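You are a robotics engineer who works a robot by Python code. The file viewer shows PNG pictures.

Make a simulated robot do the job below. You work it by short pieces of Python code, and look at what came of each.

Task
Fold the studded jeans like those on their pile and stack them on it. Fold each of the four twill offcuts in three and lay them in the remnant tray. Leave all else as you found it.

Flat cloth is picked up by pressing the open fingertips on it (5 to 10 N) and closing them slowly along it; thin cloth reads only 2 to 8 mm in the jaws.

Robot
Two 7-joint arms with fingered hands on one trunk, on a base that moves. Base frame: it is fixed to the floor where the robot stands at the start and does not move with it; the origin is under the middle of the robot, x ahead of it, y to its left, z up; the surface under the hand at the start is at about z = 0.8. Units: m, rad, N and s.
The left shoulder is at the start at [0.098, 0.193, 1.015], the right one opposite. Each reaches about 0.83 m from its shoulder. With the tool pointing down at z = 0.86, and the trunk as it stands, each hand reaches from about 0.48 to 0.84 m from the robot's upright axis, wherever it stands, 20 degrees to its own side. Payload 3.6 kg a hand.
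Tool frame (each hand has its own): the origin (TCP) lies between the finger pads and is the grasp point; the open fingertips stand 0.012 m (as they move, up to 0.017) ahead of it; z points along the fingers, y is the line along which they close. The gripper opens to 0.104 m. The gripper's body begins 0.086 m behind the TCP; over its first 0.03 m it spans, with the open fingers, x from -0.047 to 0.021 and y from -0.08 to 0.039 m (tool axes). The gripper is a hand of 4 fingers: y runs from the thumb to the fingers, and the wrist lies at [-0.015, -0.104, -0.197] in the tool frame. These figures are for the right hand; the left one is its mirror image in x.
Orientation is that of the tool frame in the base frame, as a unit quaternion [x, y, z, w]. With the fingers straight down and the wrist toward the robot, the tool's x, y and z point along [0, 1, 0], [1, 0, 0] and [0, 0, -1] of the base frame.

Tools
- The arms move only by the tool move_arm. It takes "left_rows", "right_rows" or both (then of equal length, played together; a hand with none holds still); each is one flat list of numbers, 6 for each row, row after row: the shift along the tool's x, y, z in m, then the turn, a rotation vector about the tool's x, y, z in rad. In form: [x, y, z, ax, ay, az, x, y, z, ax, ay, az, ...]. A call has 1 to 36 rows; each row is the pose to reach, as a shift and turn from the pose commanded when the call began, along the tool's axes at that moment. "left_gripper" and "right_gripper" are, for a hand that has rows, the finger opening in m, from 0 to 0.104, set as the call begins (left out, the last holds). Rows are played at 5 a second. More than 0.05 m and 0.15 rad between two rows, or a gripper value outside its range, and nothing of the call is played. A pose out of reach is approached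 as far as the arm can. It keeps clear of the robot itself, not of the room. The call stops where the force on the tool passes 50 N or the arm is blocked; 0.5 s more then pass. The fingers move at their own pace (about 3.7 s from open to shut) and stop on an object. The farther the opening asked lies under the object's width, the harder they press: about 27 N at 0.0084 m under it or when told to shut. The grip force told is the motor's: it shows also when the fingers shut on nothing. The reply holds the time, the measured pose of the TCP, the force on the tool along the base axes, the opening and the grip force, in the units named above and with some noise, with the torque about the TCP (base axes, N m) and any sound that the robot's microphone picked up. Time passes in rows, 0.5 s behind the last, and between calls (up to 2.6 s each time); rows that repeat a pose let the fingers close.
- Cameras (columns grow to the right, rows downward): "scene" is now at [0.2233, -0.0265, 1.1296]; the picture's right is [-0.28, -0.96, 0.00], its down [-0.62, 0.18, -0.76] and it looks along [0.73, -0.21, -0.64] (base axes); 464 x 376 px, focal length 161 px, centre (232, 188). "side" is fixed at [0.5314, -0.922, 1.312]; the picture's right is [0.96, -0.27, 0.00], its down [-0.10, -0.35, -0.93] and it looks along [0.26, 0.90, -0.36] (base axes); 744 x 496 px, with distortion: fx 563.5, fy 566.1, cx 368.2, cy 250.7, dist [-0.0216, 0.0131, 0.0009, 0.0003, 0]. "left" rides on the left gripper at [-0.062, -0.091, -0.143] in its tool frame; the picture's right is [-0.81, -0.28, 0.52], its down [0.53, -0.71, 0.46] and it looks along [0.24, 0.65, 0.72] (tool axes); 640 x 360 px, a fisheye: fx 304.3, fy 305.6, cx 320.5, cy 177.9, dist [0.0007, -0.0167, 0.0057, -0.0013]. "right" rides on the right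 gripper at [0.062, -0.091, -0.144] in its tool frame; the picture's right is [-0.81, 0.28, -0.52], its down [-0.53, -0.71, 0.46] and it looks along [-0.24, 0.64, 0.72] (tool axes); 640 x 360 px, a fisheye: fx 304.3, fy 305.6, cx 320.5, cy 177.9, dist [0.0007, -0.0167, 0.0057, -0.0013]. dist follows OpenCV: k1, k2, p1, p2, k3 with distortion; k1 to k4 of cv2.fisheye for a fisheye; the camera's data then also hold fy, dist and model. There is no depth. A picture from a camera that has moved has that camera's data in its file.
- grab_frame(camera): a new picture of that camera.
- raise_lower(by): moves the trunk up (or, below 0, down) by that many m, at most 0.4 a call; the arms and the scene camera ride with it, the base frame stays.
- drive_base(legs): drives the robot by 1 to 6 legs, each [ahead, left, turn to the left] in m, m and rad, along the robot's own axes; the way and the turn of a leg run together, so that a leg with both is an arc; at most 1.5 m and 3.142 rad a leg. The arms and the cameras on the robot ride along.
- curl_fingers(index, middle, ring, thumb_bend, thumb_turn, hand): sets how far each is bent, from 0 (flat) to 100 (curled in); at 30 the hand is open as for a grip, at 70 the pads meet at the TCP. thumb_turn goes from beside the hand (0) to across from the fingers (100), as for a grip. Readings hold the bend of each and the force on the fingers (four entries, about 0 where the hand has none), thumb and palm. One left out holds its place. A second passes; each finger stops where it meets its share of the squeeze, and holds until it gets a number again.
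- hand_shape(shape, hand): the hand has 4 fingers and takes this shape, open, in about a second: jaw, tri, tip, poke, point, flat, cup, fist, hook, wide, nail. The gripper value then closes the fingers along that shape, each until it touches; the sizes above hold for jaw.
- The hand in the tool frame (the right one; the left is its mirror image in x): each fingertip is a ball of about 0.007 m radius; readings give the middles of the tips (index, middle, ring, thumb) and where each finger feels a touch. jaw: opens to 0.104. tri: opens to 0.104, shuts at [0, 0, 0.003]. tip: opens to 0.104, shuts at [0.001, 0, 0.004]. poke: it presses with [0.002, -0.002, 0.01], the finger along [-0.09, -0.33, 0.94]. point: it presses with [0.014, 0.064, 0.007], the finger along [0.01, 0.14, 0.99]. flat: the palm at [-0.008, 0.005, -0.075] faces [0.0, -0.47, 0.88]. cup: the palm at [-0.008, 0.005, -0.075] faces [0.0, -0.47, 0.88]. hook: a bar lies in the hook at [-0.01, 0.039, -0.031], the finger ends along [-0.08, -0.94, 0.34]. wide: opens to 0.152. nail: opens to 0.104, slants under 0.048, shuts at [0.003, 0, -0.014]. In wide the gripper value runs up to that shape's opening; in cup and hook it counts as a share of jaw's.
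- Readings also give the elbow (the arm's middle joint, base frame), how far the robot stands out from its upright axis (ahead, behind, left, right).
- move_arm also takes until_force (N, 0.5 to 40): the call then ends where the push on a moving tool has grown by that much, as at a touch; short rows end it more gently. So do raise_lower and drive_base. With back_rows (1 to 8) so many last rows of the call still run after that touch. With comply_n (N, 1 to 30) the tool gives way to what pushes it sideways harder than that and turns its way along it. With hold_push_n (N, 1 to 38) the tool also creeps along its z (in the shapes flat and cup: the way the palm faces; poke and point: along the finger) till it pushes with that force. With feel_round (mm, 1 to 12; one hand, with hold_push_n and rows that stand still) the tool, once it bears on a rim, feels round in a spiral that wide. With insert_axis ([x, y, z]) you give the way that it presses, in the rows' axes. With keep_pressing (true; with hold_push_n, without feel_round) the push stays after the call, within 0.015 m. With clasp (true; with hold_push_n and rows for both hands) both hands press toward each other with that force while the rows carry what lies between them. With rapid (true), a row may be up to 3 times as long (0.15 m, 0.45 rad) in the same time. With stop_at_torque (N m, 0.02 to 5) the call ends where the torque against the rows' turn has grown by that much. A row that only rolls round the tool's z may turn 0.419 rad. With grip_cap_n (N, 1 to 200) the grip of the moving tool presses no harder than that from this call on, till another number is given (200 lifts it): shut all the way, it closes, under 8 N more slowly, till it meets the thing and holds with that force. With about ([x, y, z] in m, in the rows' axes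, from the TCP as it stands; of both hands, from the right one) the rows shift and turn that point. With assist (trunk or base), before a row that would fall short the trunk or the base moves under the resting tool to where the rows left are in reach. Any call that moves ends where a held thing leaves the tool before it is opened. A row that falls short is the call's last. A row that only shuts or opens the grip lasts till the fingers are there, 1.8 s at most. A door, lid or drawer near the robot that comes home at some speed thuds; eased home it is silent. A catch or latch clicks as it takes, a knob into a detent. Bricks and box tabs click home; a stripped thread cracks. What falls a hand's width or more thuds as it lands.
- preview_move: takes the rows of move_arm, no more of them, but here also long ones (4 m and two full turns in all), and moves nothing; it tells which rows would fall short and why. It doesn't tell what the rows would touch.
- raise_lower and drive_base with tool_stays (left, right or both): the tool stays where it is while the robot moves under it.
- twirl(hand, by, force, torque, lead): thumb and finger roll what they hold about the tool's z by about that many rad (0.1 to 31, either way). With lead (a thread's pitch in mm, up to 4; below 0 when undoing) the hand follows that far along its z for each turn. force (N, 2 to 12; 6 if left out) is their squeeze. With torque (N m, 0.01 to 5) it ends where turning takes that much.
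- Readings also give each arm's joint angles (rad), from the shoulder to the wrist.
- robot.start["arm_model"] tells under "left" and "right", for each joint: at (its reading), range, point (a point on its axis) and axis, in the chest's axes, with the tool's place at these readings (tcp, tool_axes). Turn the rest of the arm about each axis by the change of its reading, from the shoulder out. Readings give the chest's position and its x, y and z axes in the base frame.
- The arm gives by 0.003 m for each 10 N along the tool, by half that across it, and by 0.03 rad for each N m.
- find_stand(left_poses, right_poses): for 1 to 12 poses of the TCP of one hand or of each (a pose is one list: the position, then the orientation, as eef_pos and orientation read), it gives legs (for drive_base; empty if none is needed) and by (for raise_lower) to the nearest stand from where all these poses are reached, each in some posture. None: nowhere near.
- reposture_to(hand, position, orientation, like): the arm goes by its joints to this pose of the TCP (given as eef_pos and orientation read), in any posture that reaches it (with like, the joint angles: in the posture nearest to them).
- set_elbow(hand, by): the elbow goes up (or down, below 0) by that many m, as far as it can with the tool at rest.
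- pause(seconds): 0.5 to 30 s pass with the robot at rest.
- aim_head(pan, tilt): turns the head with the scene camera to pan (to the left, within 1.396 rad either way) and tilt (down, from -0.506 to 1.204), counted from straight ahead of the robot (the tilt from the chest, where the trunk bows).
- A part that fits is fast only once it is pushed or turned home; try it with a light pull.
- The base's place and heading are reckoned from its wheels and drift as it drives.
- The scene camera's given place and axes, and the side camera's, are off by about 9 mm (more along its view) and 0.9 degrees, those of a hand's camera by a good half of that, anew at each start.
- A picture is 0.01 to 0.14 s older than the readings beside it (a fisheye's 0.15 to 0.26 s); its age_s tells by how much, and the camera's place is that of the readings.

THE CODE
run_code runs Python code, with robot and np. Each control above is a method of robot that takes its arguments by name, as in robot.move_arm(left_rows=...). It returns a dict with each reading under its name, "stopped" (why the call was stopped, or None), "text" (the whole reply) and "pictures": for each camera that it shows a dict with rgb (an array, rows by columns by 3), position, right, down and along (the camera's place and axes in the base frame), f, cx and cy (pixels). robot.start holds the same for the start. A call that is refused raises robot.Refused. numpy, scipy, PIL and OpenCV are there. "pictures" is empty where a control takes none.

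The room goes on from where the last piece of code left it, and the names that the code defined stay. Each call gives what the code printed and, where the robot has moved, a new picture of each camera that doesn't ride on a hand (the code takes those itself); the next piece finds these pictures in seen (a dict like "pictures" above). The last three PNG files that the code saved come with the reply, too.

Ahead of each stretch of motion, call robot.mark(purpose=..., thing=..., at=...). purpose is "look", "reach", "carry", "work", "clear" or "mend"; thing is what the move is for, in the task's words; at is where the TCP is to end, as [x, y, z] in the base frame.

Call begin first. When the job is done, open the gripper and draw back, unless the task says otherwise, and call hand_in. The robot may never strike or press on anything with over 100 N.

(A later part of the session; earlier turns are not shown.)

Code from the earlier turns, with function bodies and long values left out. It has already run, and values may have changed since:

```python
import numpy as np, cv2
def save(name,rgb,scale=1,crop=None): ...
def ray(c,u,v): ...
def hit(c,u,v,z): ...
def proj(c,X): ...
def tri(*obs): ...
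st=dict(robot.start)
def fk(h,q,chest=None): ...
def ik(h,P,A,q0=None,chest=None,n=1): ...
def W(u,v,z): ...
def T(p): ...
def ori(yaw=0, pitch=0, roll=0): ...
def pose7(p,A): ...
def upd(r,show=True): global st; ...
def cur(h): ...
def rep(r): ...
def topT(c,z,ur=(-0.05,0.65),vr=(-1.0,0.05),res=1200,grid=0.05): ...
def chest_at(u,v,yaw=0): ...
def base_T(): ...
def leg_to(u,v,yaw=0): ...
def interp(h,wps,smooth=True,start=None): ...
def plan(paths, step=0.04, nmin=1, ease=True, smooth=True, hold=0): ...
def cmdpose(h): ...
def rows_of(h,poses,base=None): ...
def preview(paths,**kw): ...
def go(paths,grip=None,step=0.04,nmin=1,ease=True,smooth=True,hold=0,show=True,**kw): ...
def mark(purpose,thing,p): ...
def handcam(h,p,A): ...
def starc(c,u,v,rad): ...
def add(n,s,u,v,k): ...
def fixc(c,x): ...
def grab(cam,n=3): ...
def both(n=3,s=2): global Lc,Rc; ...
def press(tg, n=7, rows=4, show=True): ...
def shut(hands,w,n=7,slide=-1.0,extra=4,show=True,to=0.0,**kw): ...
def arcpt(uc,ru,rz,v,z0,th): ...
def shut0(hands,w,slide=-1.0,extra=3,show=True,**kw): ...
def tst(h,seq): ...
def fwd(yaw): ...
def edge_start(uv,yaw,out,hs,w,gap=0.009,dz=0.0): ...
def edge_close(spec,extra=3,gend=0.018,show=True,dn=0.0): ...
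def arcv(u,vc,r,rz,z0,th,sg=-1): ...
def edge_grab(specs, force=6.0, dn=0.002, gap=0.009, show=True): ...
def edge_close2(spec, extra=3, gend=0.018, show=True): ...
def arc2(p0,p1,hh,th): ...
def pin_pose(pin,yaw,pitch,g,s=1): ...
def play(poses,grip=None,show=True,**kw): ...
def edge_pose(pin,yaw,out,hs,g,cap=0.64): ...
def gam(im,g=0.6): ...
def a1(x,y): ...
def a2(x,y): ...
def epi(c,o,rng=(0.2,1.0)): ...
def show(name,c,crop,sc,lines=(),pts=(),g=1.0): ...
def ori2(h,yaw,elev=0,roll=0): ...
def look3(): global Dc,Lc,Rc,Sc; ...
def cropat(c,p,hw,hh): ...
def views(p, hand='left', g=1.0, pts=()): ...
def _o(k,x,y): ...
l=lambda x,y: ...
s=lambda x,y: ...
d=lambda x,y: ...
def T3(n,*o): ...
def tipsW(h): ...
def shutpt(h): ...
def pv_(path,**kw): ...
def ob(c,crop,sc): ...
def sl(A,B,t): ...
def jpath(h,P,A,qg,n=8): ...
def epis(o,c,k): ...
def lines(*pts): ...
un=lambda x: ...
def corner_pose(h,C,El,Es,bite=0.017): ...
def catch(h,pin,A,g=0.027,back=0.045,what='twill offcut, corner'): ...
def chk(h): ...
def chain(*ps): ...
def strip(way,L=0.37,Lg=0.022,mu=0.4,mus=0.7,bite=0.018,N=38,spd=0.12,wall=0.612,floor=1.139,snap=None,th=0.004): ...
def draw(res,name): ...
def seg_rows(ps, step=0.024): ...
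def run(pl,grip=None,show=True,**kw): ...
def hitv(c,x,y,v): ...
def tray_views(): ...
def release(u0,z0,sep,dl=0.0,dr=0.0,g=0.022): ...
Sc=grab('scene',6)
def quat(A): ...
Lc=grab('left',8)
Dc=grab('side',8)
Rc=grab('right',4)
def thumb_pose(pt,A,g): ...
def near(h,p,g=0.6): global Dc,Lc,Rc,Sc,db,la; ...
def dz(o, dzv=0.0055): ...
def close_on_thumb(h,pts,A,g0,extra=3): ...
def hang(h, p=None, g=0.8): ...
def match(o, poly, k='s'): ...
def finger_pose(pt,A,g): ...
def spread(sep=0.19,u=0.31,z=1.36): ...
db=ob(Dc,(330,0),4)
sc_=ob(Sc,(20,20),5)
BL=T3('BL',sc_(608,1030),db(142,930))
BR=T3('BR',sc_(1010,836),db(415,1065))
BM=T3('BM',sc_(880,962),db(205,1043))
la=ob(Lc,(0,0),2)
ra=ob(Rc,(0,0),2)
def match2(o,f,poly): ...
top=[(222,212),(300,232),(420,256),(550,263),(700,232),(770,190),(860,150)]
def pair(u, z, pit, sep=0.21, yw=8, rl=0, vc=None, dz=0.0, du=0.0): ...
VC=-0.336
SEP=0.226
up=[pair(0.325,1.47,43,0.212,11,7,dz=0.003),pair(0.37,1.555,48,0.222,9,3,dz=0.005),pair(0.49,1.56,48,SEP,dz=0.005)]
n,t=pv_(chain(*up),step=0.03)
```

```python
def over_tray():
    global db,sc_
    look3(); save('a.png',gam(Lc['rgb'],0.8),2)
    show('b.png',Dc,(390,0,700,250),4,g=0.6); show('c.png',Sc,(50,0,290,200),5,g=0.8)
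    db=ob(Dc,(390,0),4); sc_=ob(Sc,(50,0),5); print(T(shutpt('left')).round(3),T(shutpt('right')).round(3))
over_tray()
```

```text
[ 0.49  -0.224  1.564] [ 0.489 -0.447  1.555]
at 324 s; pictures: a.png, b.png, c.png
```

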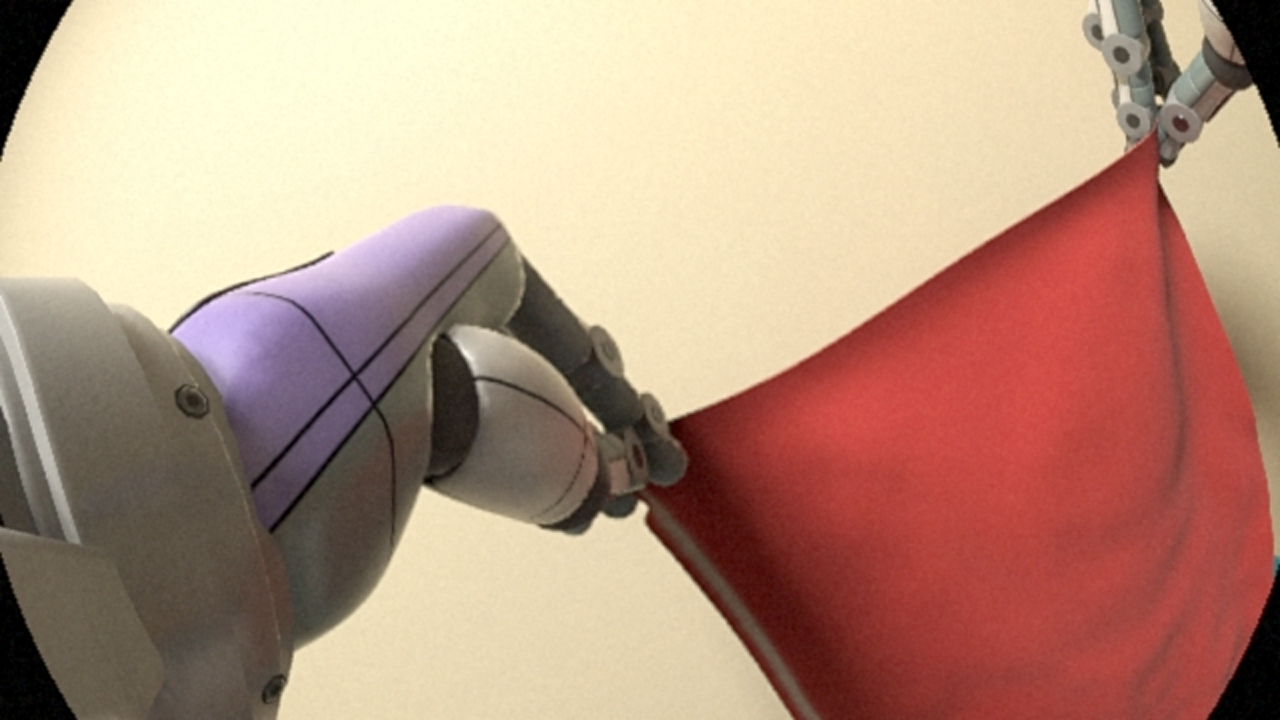

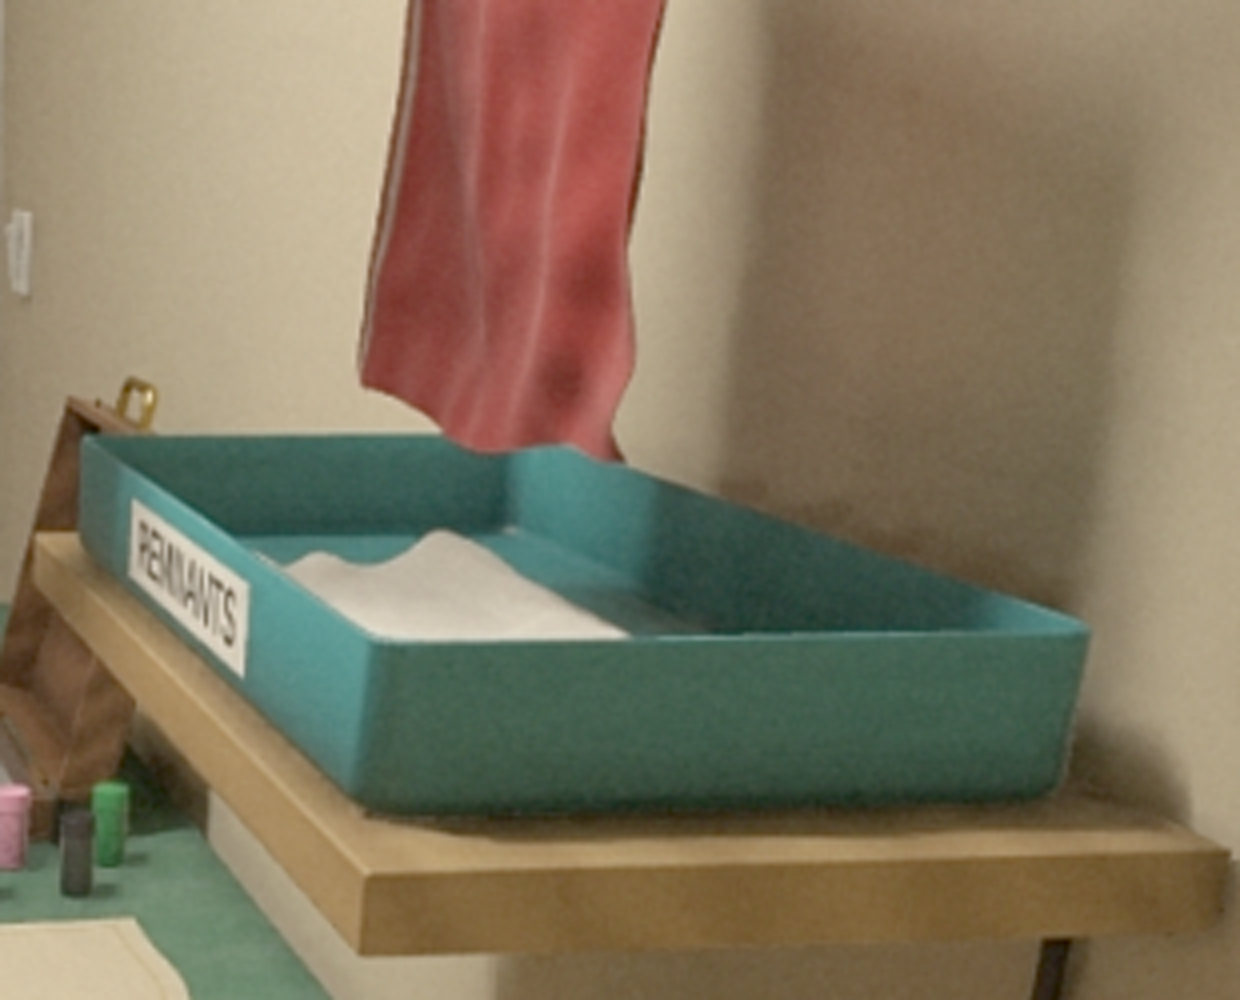

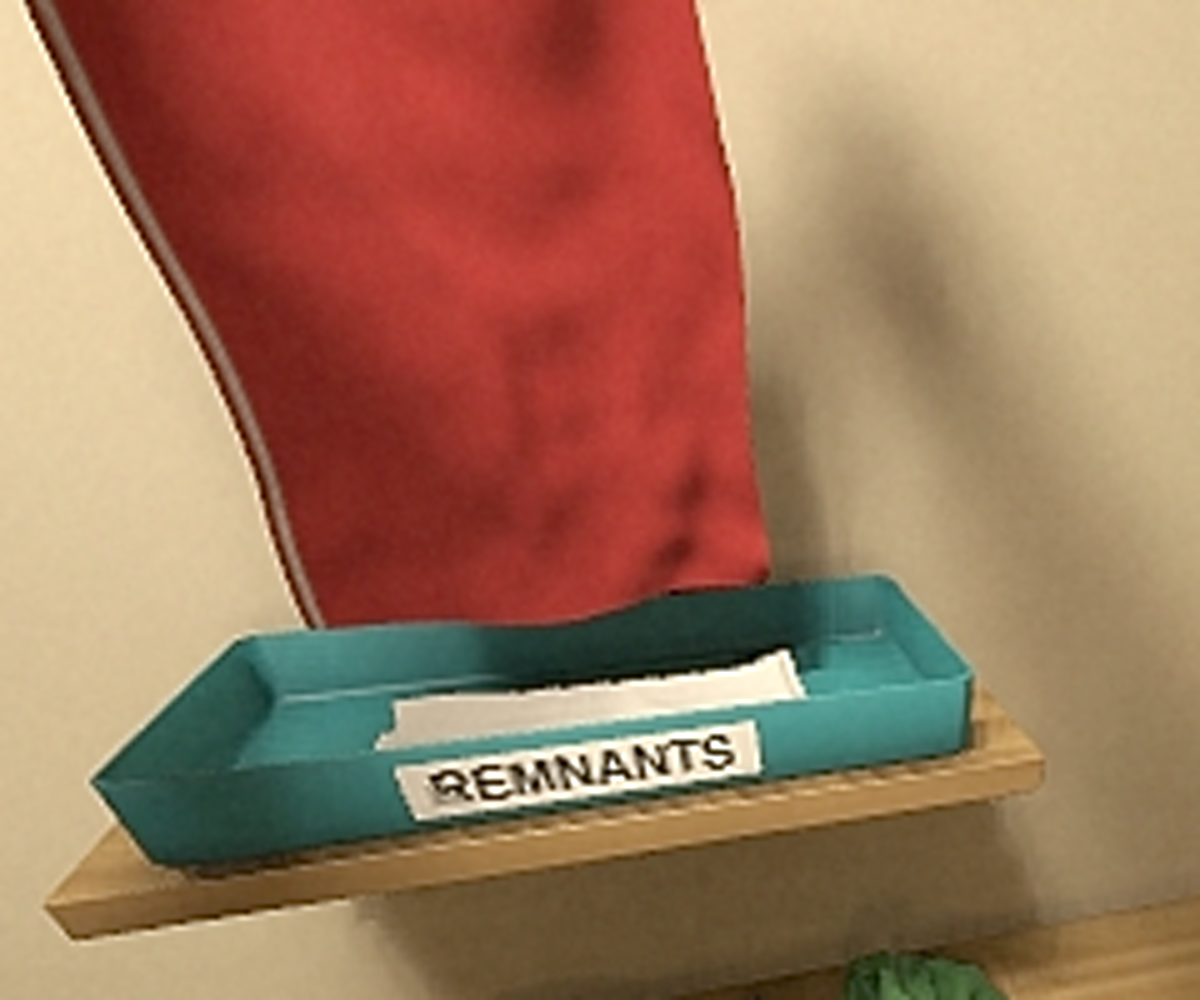

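```python
BL=T3('BL',db(360,385),sc_(305,630)); BR=T3('BR',db(625,462),sc_(768,582)); BM=T3('BM',db(480,452),sc_(560,622))
print(base_T(), T(hit(Sc,*sc_(92,780)[1:],1.184)).round(3),T(hit(Sc,*sc_(972,675)[1:],1.184)).round(3))
T3('white bump',db(440,531),sc_(395,702))
```

```text
BL [ 0.513 -0.202  1.213] [0.0003, 0.0003]
BR [ 0.517 -0.459  1.216] [0.0007, 0.0007]
BM [ 0.518 -0.333  1.203] [0.0001, 0.0001]
(np.float64(-0.1788240150893449), np.float64(-0.37272312998702634), np.float64(0.34377467707849424)) [ 0.417 -0.123  1.184] [ 0.414 -0.558  1.184]
white bump [ 0.546 -0.219  1.156] [0.0002, 0.0002]
at 324 s; pictures: none, as the robot has not moved
```

```python
VC=-0.340
allp=seg_rows([pair(0.544,1.525,45,SEP,dz=0.005),pair(0.544,1.500,45,SEP,dz=0.005),pair(0.447,1.401,38,SEP,dz=0.005),pair(0.565,1.270,30,SEP,dz=0.004)],0.022)
mark('work','red twill offcut, fold in three',allp['right'][-1][0])
run(allp); tray_views()
```

```text
t 329.3 stopped: None
  left uvz [ 0.563 -0.227  1.277] F [-1.1, -0.3, -0.5] w 0.0 g 26.5 q [1.81, 0.42, -0.81, 1.21, 0.68, -1.11, 0.43] elb [ 0.17 -0.07  1.24]
  right uvz [ 0.564 -0.452  1.27 ] F [0.4, 1.6, -0.3] w 0.0 g 27.1 q [1.8, 0.3, -0.81, 1.2, 0.55, -1.15, 0.52] elb [ 0.18 -0.63  1.23]
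   ["left joints allow a turn about the tool's z of: [0.873, -1.396]", "right joints allow a turn about the tool's z of: [1.222, -1.047]"]
at 329 s; pictures: scene, side, a.png, b.png, c.png
```

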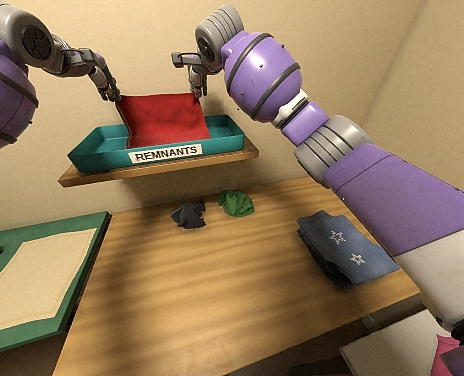

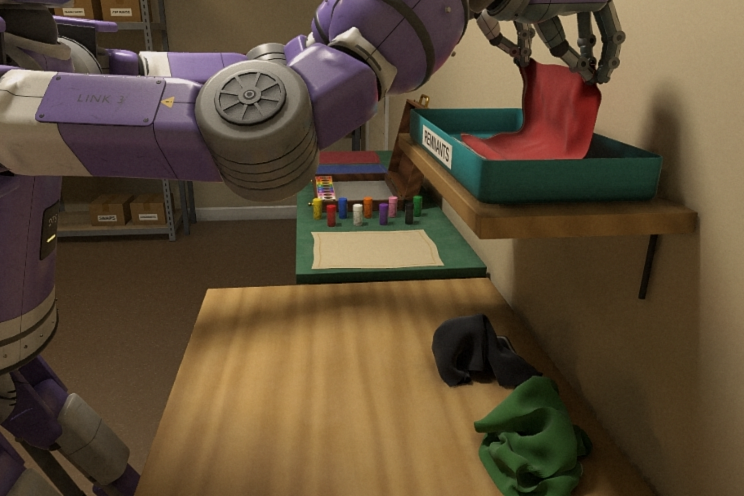

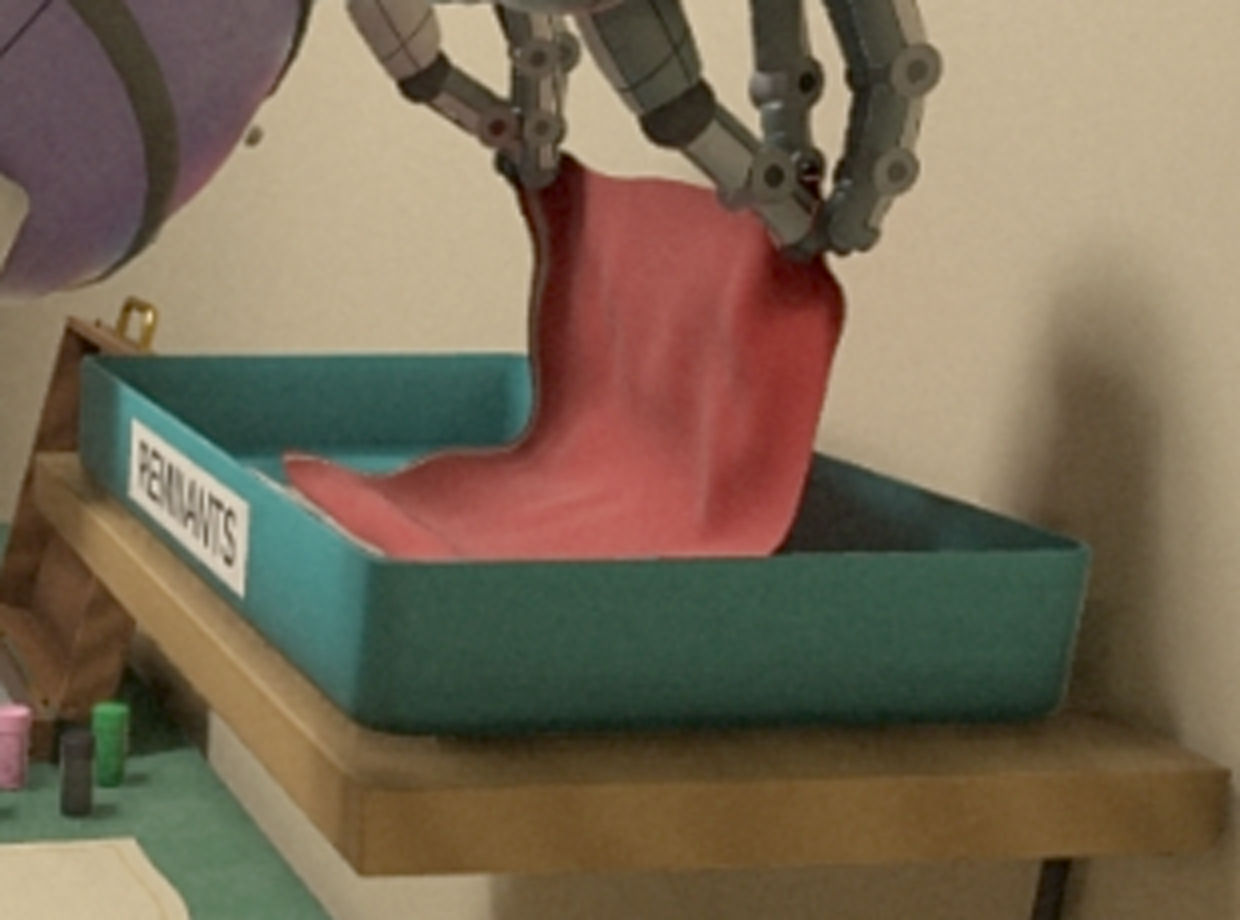

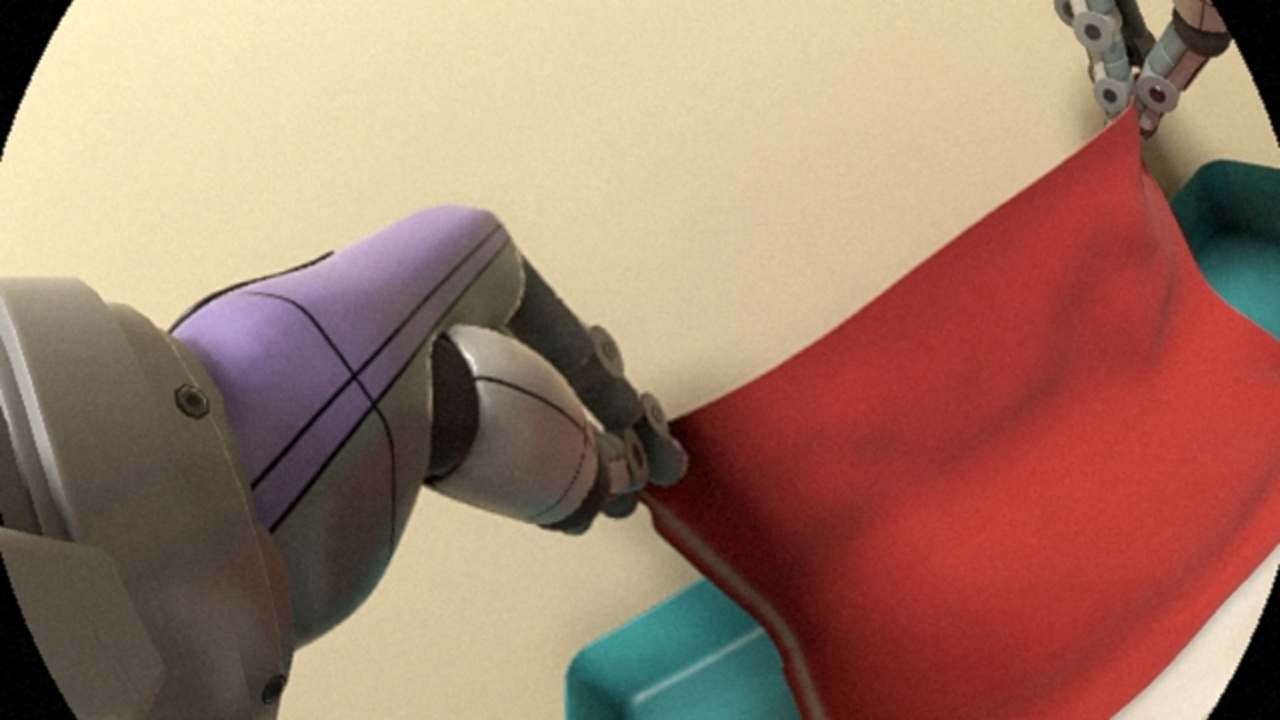

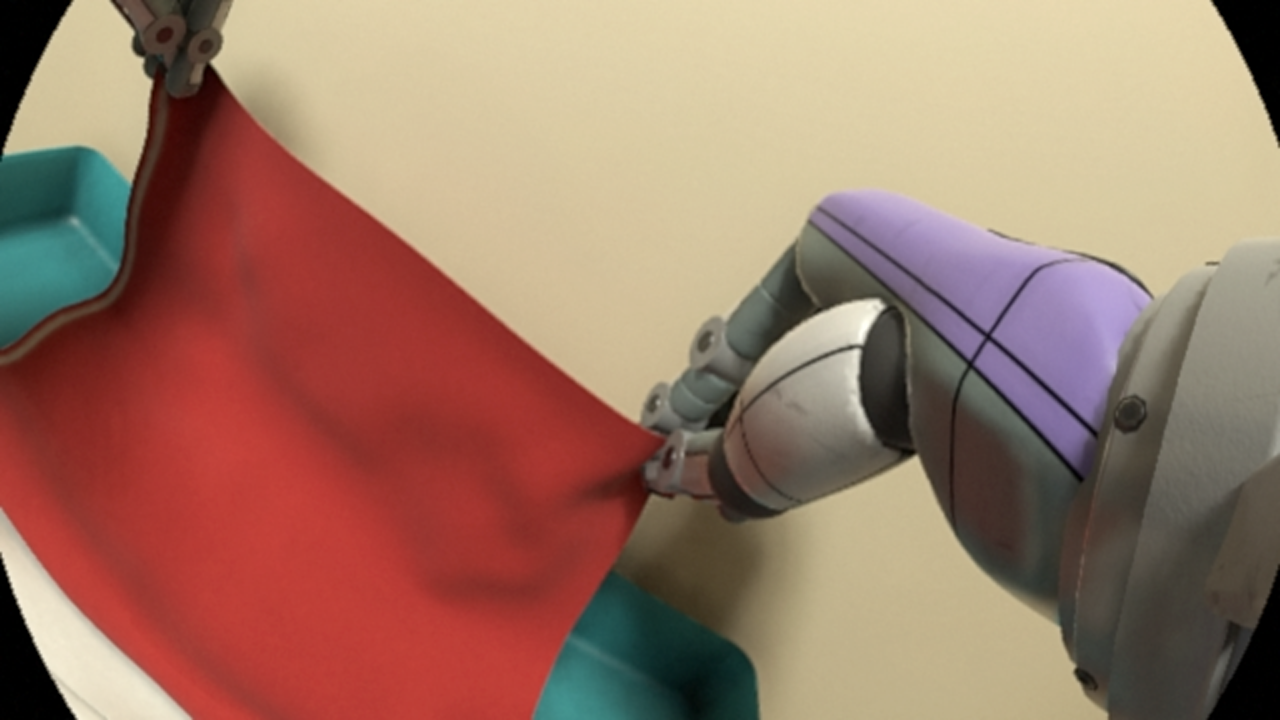

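```python
db=ob(Dc,(390,20),4); la=ob(Lc,(0,0),2); ra=ob(Rc,(0,0),2)
print('fold left',T(hitv(*db(284,458),-0.208)).round(3),'bend',T(hitv(*db(525,440),-0.208)).round(3),'right edge',T(hitv(*db(785,548),-0.468)).round(3))
for o in [la(1112,718),la(1200,632),la(1275,545),ra(5,515),ra(90,622),ra(190,716)]: print(T(hit(*o,1.162)).round(3))
look3(); show('a.png',Lc,(340,280,460,360),9,g=0.6); show('b.png',Sc,(105,110,230,165),10,g=0.7)
```

```text
fold left [ 0.483 -0.208  1.152] bend [ 0.587 -0.208  1.158] right edge [ 0.571 -0.468  1.166]
[ 0.469 -0.304  1.162]
[ 0.469 -0.342  1.162]
[ 0.469 -0.382  1.162]
[ 0.469 -0.29   1.162]
[ 0.468 -0.336  1.162]
[ 0.469 -0.377  1.162]
at 329 s; pictures: a.png, b.png
```

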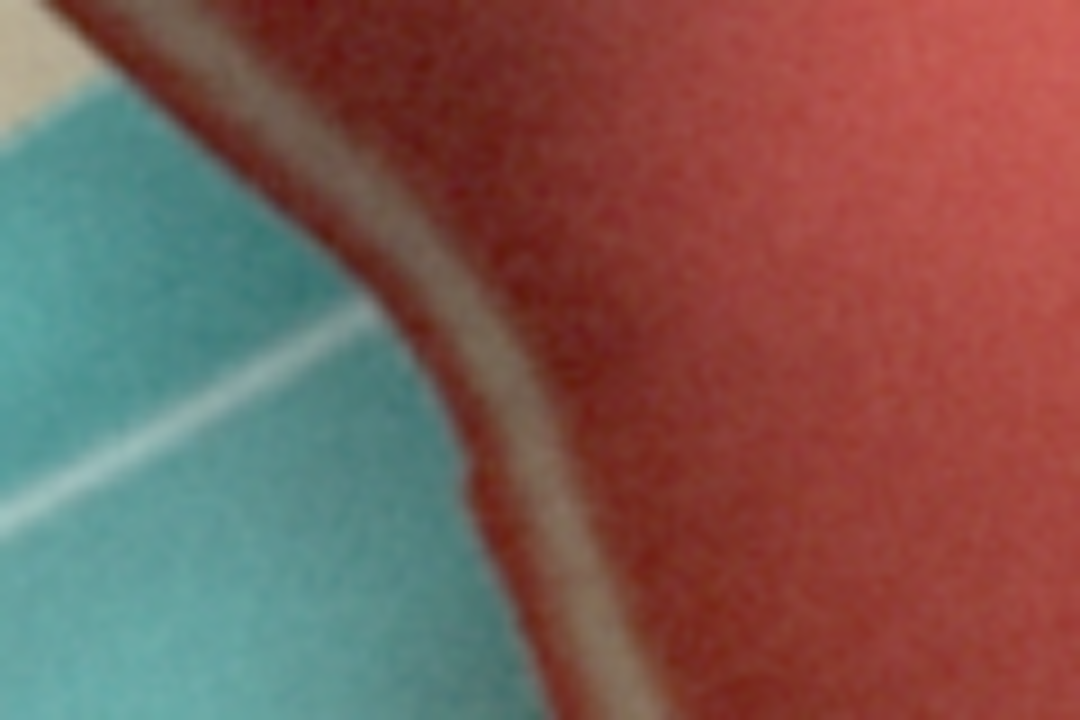

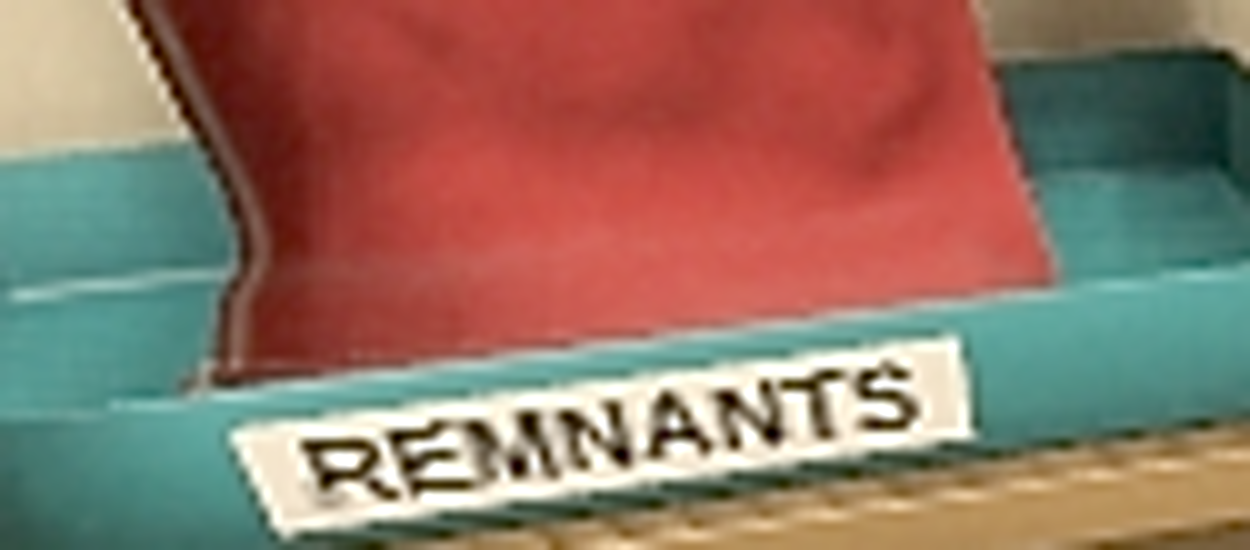

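```python
nb=ob(Lc,(340,280),9); print('notch',[T(hit(*nb(466,475),z)).round(3) for z in (1.145,1.157)])
edgeL=[(650,512),(657,535),(720,592),(765,632),(783,660),(795,700),(803,719)]
edgeR=[(153,75),(147,135),(128,200),(122,260),(105,290),(55,315),(25,340),(0,350)]
pts=[]
for p in edgeR:
    b=match2(ra(*p),la,edgeL); print(p,T(b[0]).round(3),b[1],b[2].round()); pts.append(b[0])
edgeD=[(515,180),(533,240),(528,330),(530,410),(520,440),(480,448),(440,452),(385,475),(345,468),(310,455),(284,458)]
pts=[]
for p in edgeR:
    b=match2(ra(*p),db,edgeD); print(p,T(b[0]).round(3),b[1],b[2].round()); pts.append(b[0])
pts.append(hitv(*db(284,458),T(pts[-1])[1])); print(T(pts[-1]).round(3),np.linalg.norm(np.diff(pts,axis=0),axis=1).sum())
```

```text
notch [array([ 0.583, -0.211,  1.145]), array([ 0.573, -0.214,  1.157])]
(153, 75) [ 0.56  -0.223  1.268] 0.0035 [650. 512.]
(147, 135) [ 0.58  -0.212  1.24 ] 0.0 [662. 539.]
(128, 200) [ 0.579 -0.215  1.211] 0.0 [714. 586.]
(122, 260) [ 0.584 -0.215  1.178] 0.0001 [752. 621.]
(105, 290) [ 0.576 -0.216  1.165] 0.0 [776. 649.]
(55, 315) [ 0.546 -0.215  1.16 ] 0.0 [799. 709.]
(25, 340) [ 0.533 -0.216  1.159] 0.007 [803. 719.]
(0, 350) [ 0.519 -0.221  1.169] 0.0128 [803. 719.]
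(153, 75) [ 0.573 -0.207  1.264] 0.002 [515. 180.]
(147, 135) [ 0.579 -0.214  1.241] 0.0001 [532. 235.]
(128, 200) [ 0.582 -0.211  1.208] 0.0 [529. 318.]
(122, 260) [ 0.583 -0.217  1.18 ] 0.0001 [529. 389.]
(105, 290) [ 0.583 -0.208  1.158] 0.0001 [517. 441.]
(55, 315) [ 0.551 -0.208  1.154] 0.0 [442. 452.]
(25, 340) [ 0.532 -0.208  1.147] 0.0001 [399. 469.]
(0, 350) [ 0.518 -0.207  1.146] 0.0001 [364. 471.]
[ 0.483 -0.207  1.152] 0.21211101751221545
at 329 s; pictures: none, as the robot has not moved
```

```python
p3=pair(0.482,1.174,22,SEP-0.002,du=-0.005)
mark('work','red twill offcut, fold in three',p3['right'][0])
run(seg_rows([p3],0.02)); tray_views()
```

```text
t 331.5 stopped: None
  left uvz [ 0.475 -0.229  1.177] F [-0.9, 0.2, -0.3] w 0.0 g 27.1 q [1.57, 0.62, -0.83, 1.69, 0.67, -1.3, 0.65] elb [ 0.13 -0.01  1.18]
  right uvz [ 0.486 -0.453  1.177] F [0.4, 1.2, 0.0] w 0.0 g 27.2 q [1.58, 0.45, -0.84, 1.62, 0.55, -1.36, 0.69] elb [ 0.16 -0.68  1.17]
   ["left joints allow a turn about the tool's z of: [1.745, -1.222]", "right joints allow a turn about the tool's z of: [1.92, -1.745]"]
at 331 s; pictures: scene, side, a.png, b.png, c.png
```

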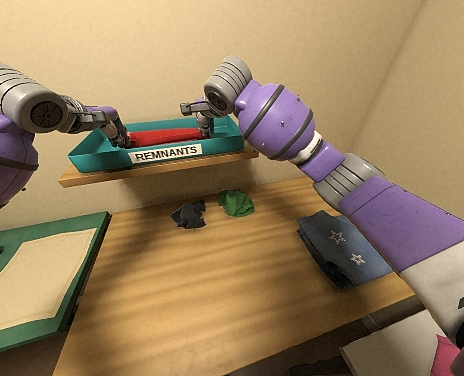

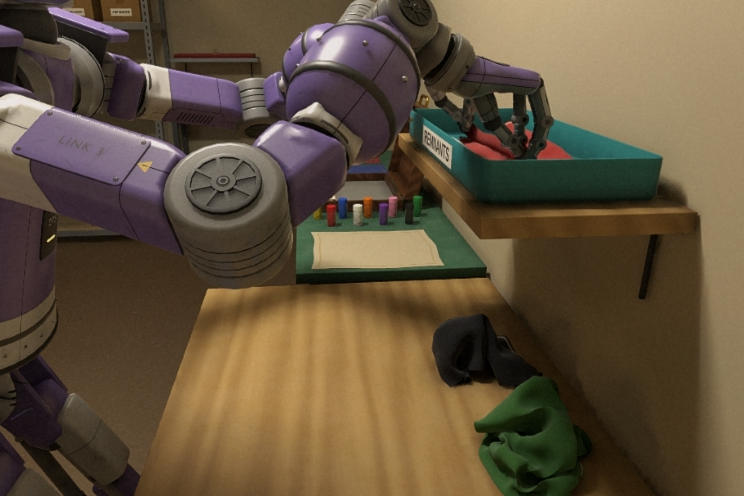

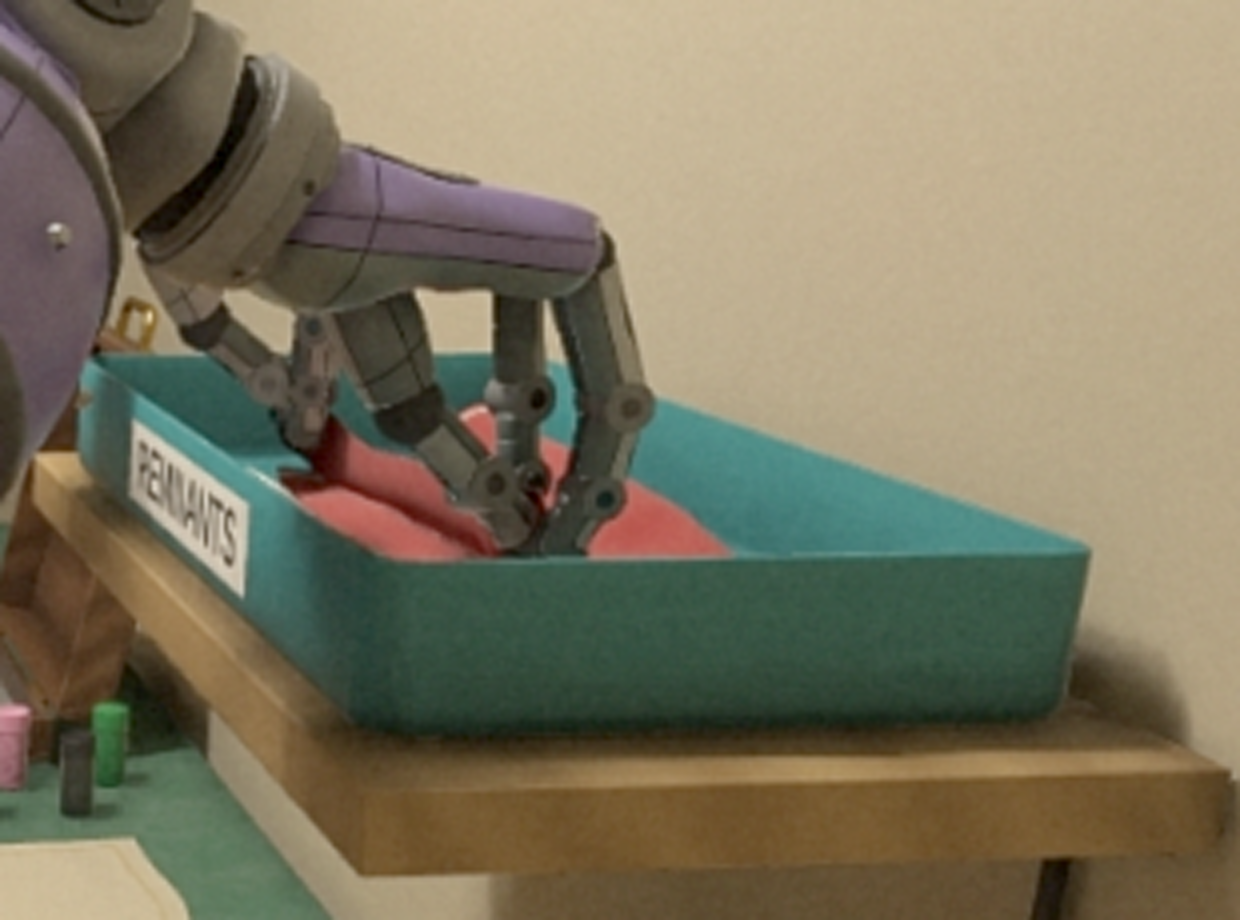

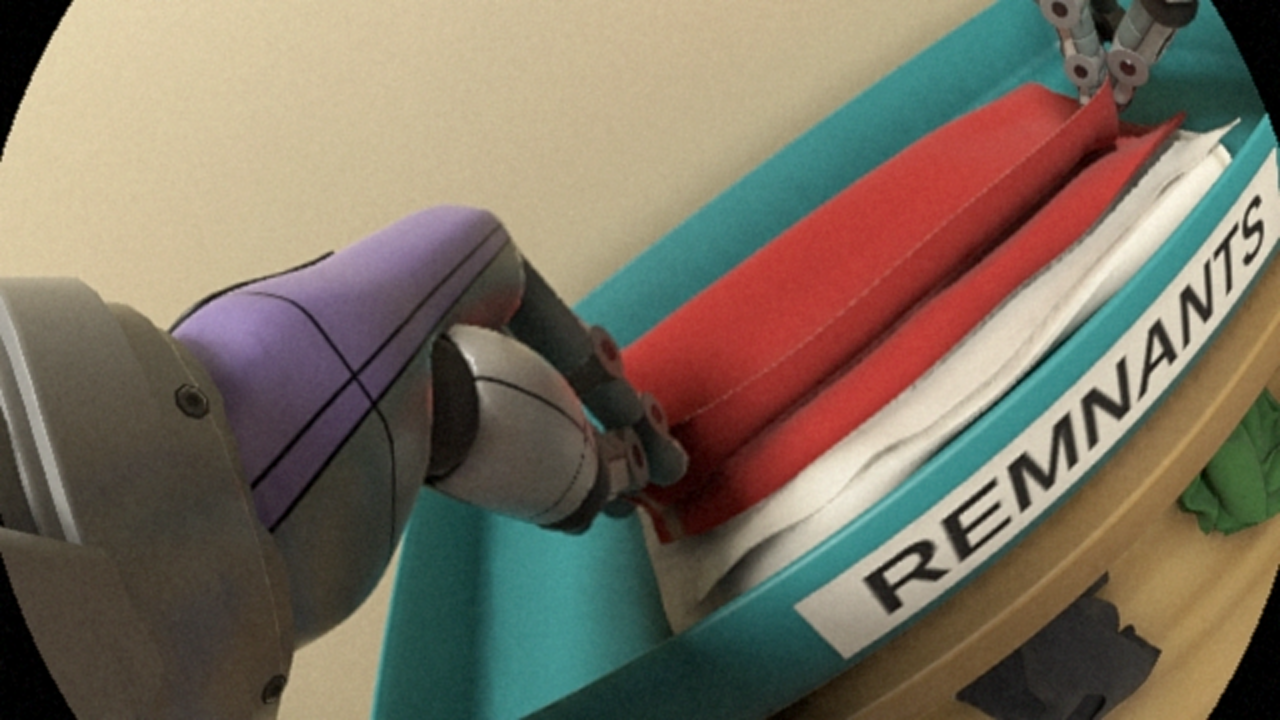

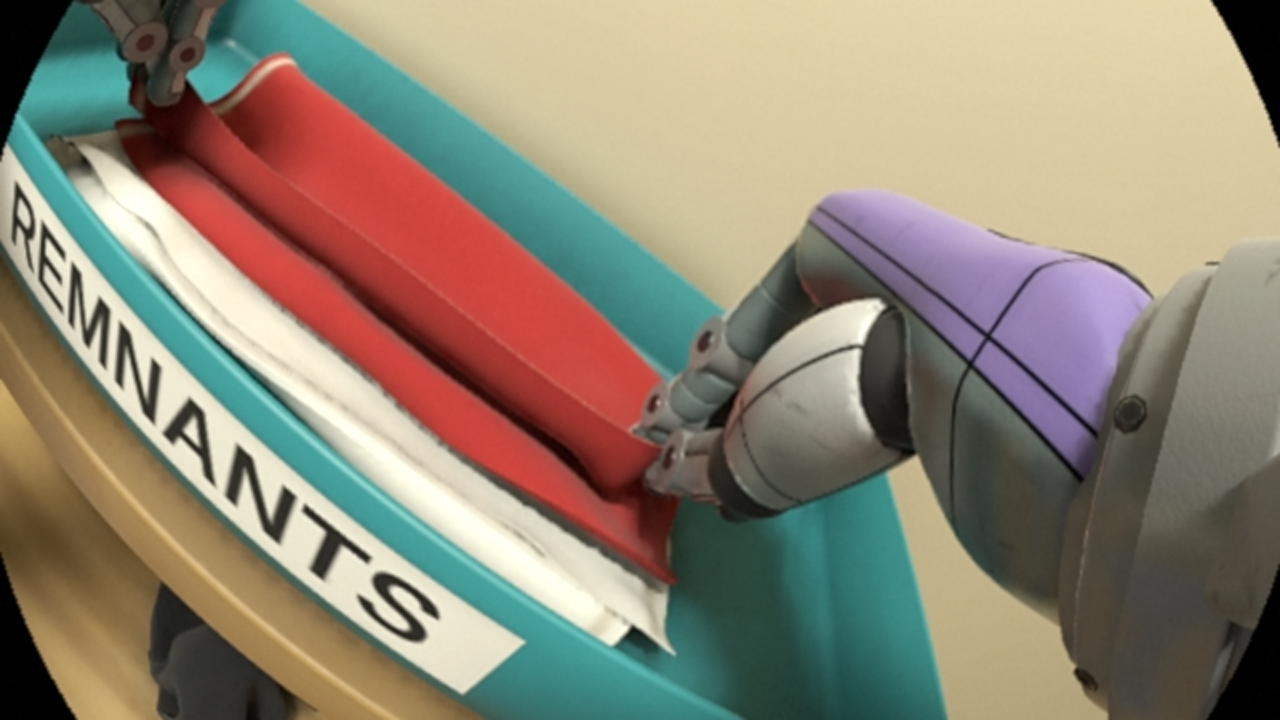

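```python
def release2(u0,z0,sep,du=0.0,pit=24,g=0.02,back=0.008):
    pp=lambda u,z,p_,sp: pair(u,z,p_,sp,du=du)
    mark('clear','twill offcut',pp(u0,z0+0.08,pit,sep+0.06)['right'][0])
    run(chain(*[pp(u0,z0+0.002*min(i,2),pit,sep) for i in range(4)],
        pp(u0-back*0.3,z0+0.005,pit-1,sep+0.012),pp(u0-back*0.6,z0+0.007,pit-2,sep+0.028),pp(u0-back,z0+0.011,pit-3,sep+0.046),pp(u0-back,z0+0.022,pit-3,sep+0.058),
        pp(u0-back-0.004,z0+0.04,pit-2,sep+0.06),pp(u0-back-0.012,z0+0.06,pit-1,sep+0.06),pp(u0-back-0.022,z0+0.075,pit,sep+0.06),pp(u0-back-0.028,z0+0.082,pit,sep+0.06)),grip={'left':g,'right':g})
run(chain(pair(0.476,1.174,23,SEP-0.002,du=-0.005),pair(0.469,1.174,24,SEP-0.002,du=-0.005),pair(0.464,1.174,24,SEP-0.002,du=-0.005)))
release2(0.464,1.174,SEP-0.002,du=-0.005); tray_views()
```

```text
t 332.5 stopped: None
  left uvz [ 0.458 -0.227  1.178] F [-0.8, 0.1, -0.5] w 0.0 g 26.6 q [1.54, 0.67, -0.82, 1.8, 0.64, -1.31, 0.69] elb [ 0.12 -0.    1.17]
  right uvz [ 0.468 -0.452  1.177] F [0.6, 1.0, -0.4] w 0.0 g 27.3 q [1.55, 0.48, -0.83, 1.74, 0.51, -1.38, 0.73] elb [ 0.15 -0.69  1.16]
   ["left joints allow a turn about the tool's z of: [2.269, -2.618]", "right joints allow a turn about the tool's z of: [2.269, -2.094]"]
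t 335.2 stopped: None
  left uvz [ 0.421 -0.197  1.259] F [-0.6, 1.0, -0.5] w 0.0192 g 0.0 q [1.67, 0.73, -0.71, 1.87, 0.81, -1.48, 0.65] elb [0.11 0.02 1.21]
  right uvz [ 0.431 -0.482  1.259] F [0.3, 0.5, -0.4] w 0.0208 g 0.0 q [1.68, 0.54, -0.72, 1.82, 0.68, -1.56, 0.68] elb [ 0.15 -0.71  1.2 ]
   ["left joints allow a turn about the tool's z of: [2.269, -2.793]", "right joints allow a turn about the tool's z of: [2.443, -2.269]"]
at 335 s; pictures: scene, side, a.png, b.png, c.png
```

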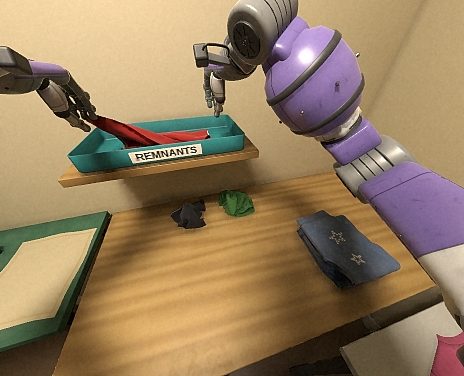

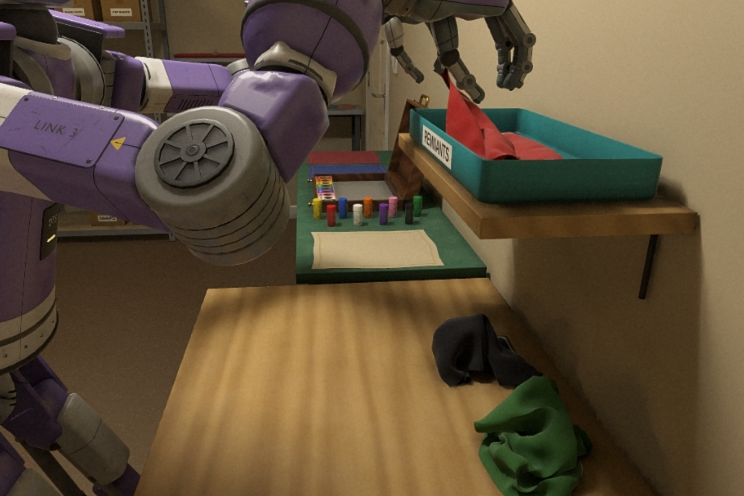

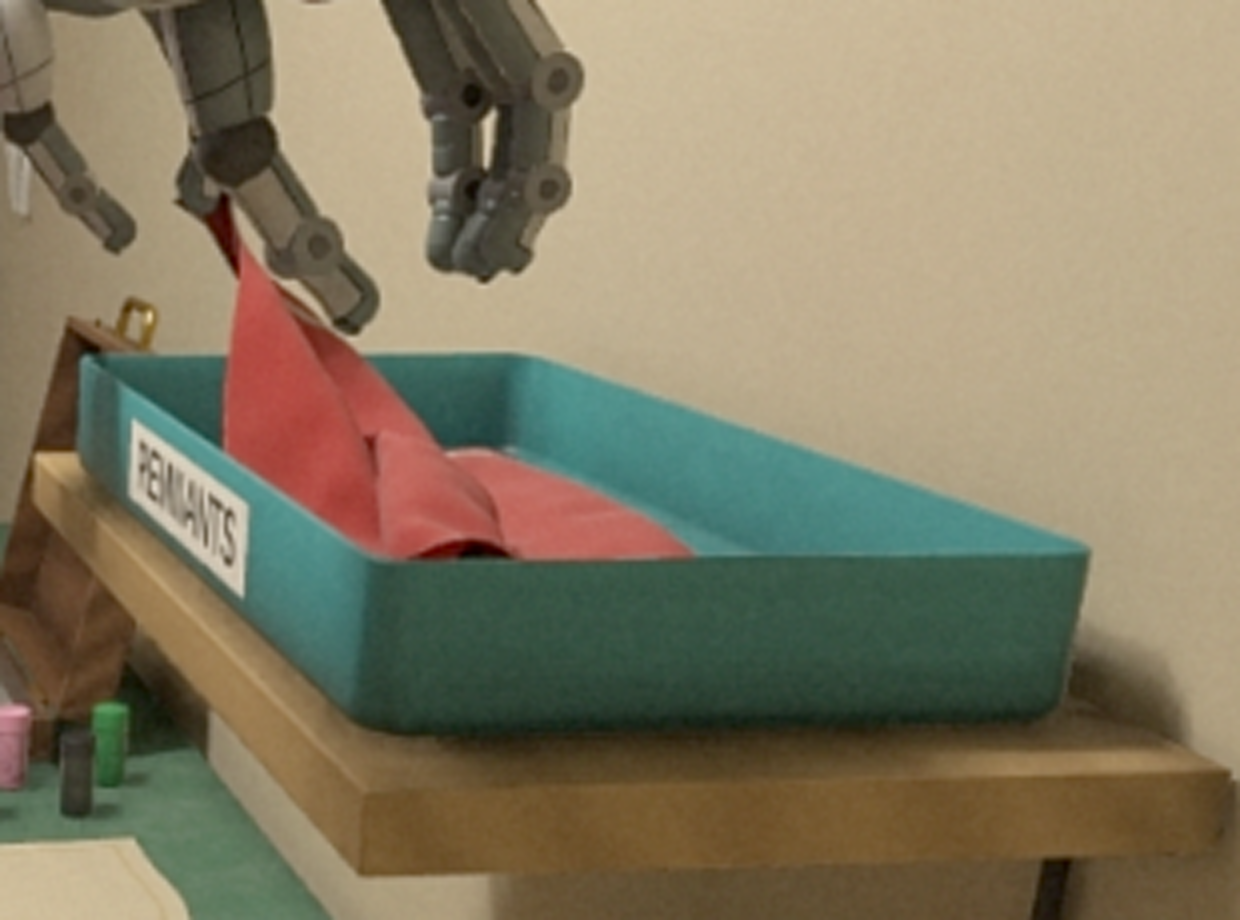

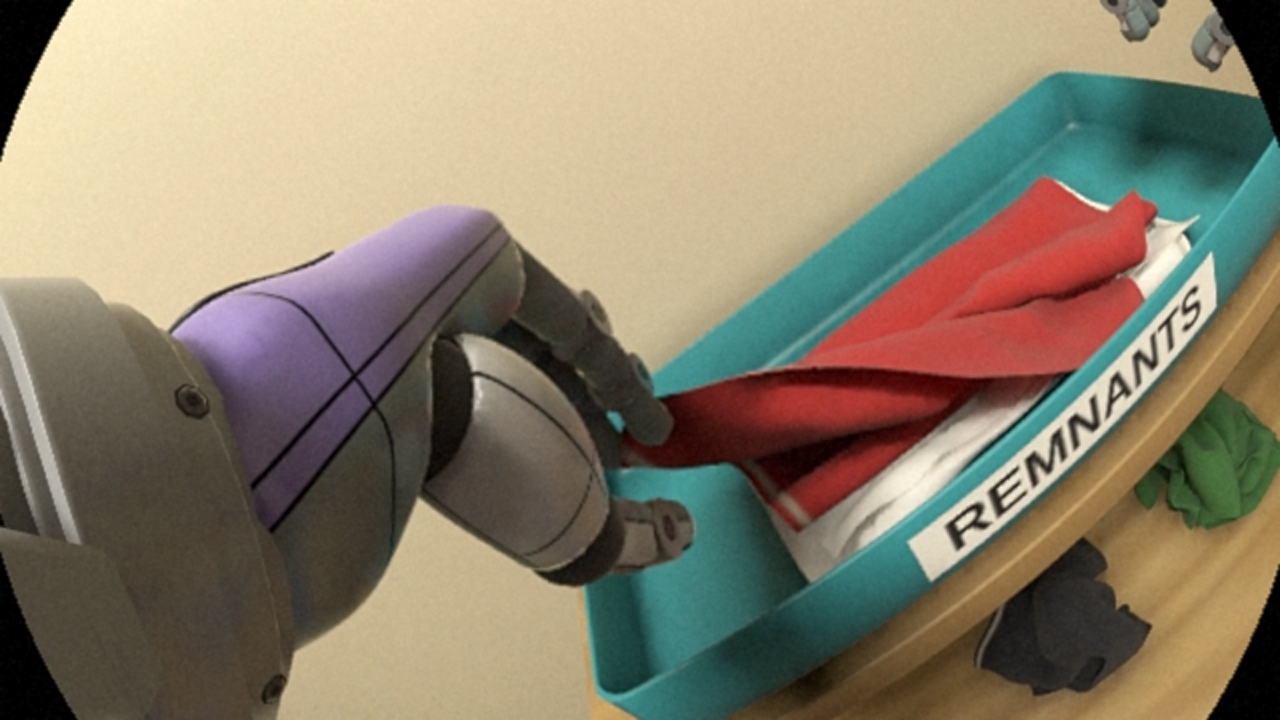

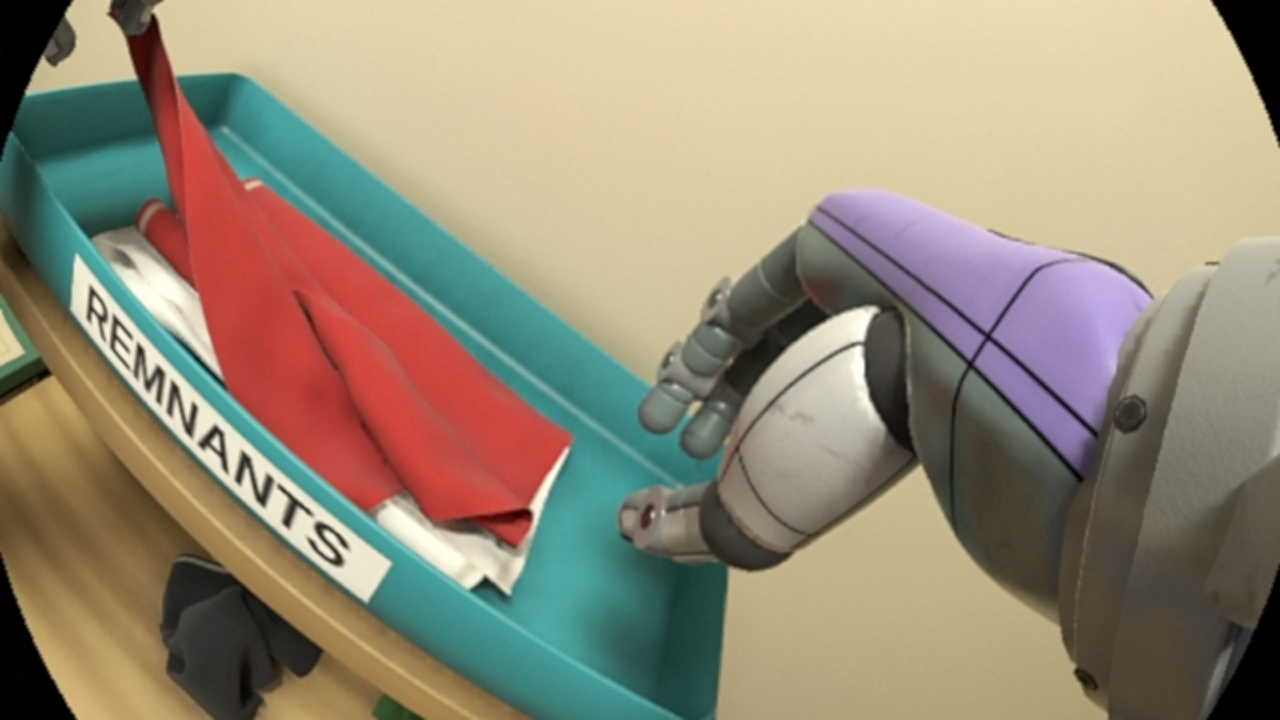

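```python
look3(); tp=tipsW('left'); print(st['left_fingertips'],st['left_bend'],st['left_finger forces'],st.get('left_touch'))
cr=cropat(Lc,tp[1],60,55); show('a.png',Lc,cr,9,g=0.55,pts=tp)
cr=cropat(Sc,tp[1],35,30); show('b.png',Sc,cr,14,g=0.7,pts=tp)
cr=cropat(Rc,tp[1],50,45); show('c.png',Rc,cr,10,g=0.6,pts=tp)
```

```text
[[-0.0056, 0.0171, 0.0033], [0.0104, 0.0171, 0.0038], [0.0272, 0.0183, -0.0002], [0.0004, -0.0188, 0.0028]] [62.0, 63.0, 62.0, 63.0, 100.0] [0.0, 0.1, 0.0, 0.0, 0.1, 0.0] None
at 335 s; pictures: a.png, b.png, c.png
```

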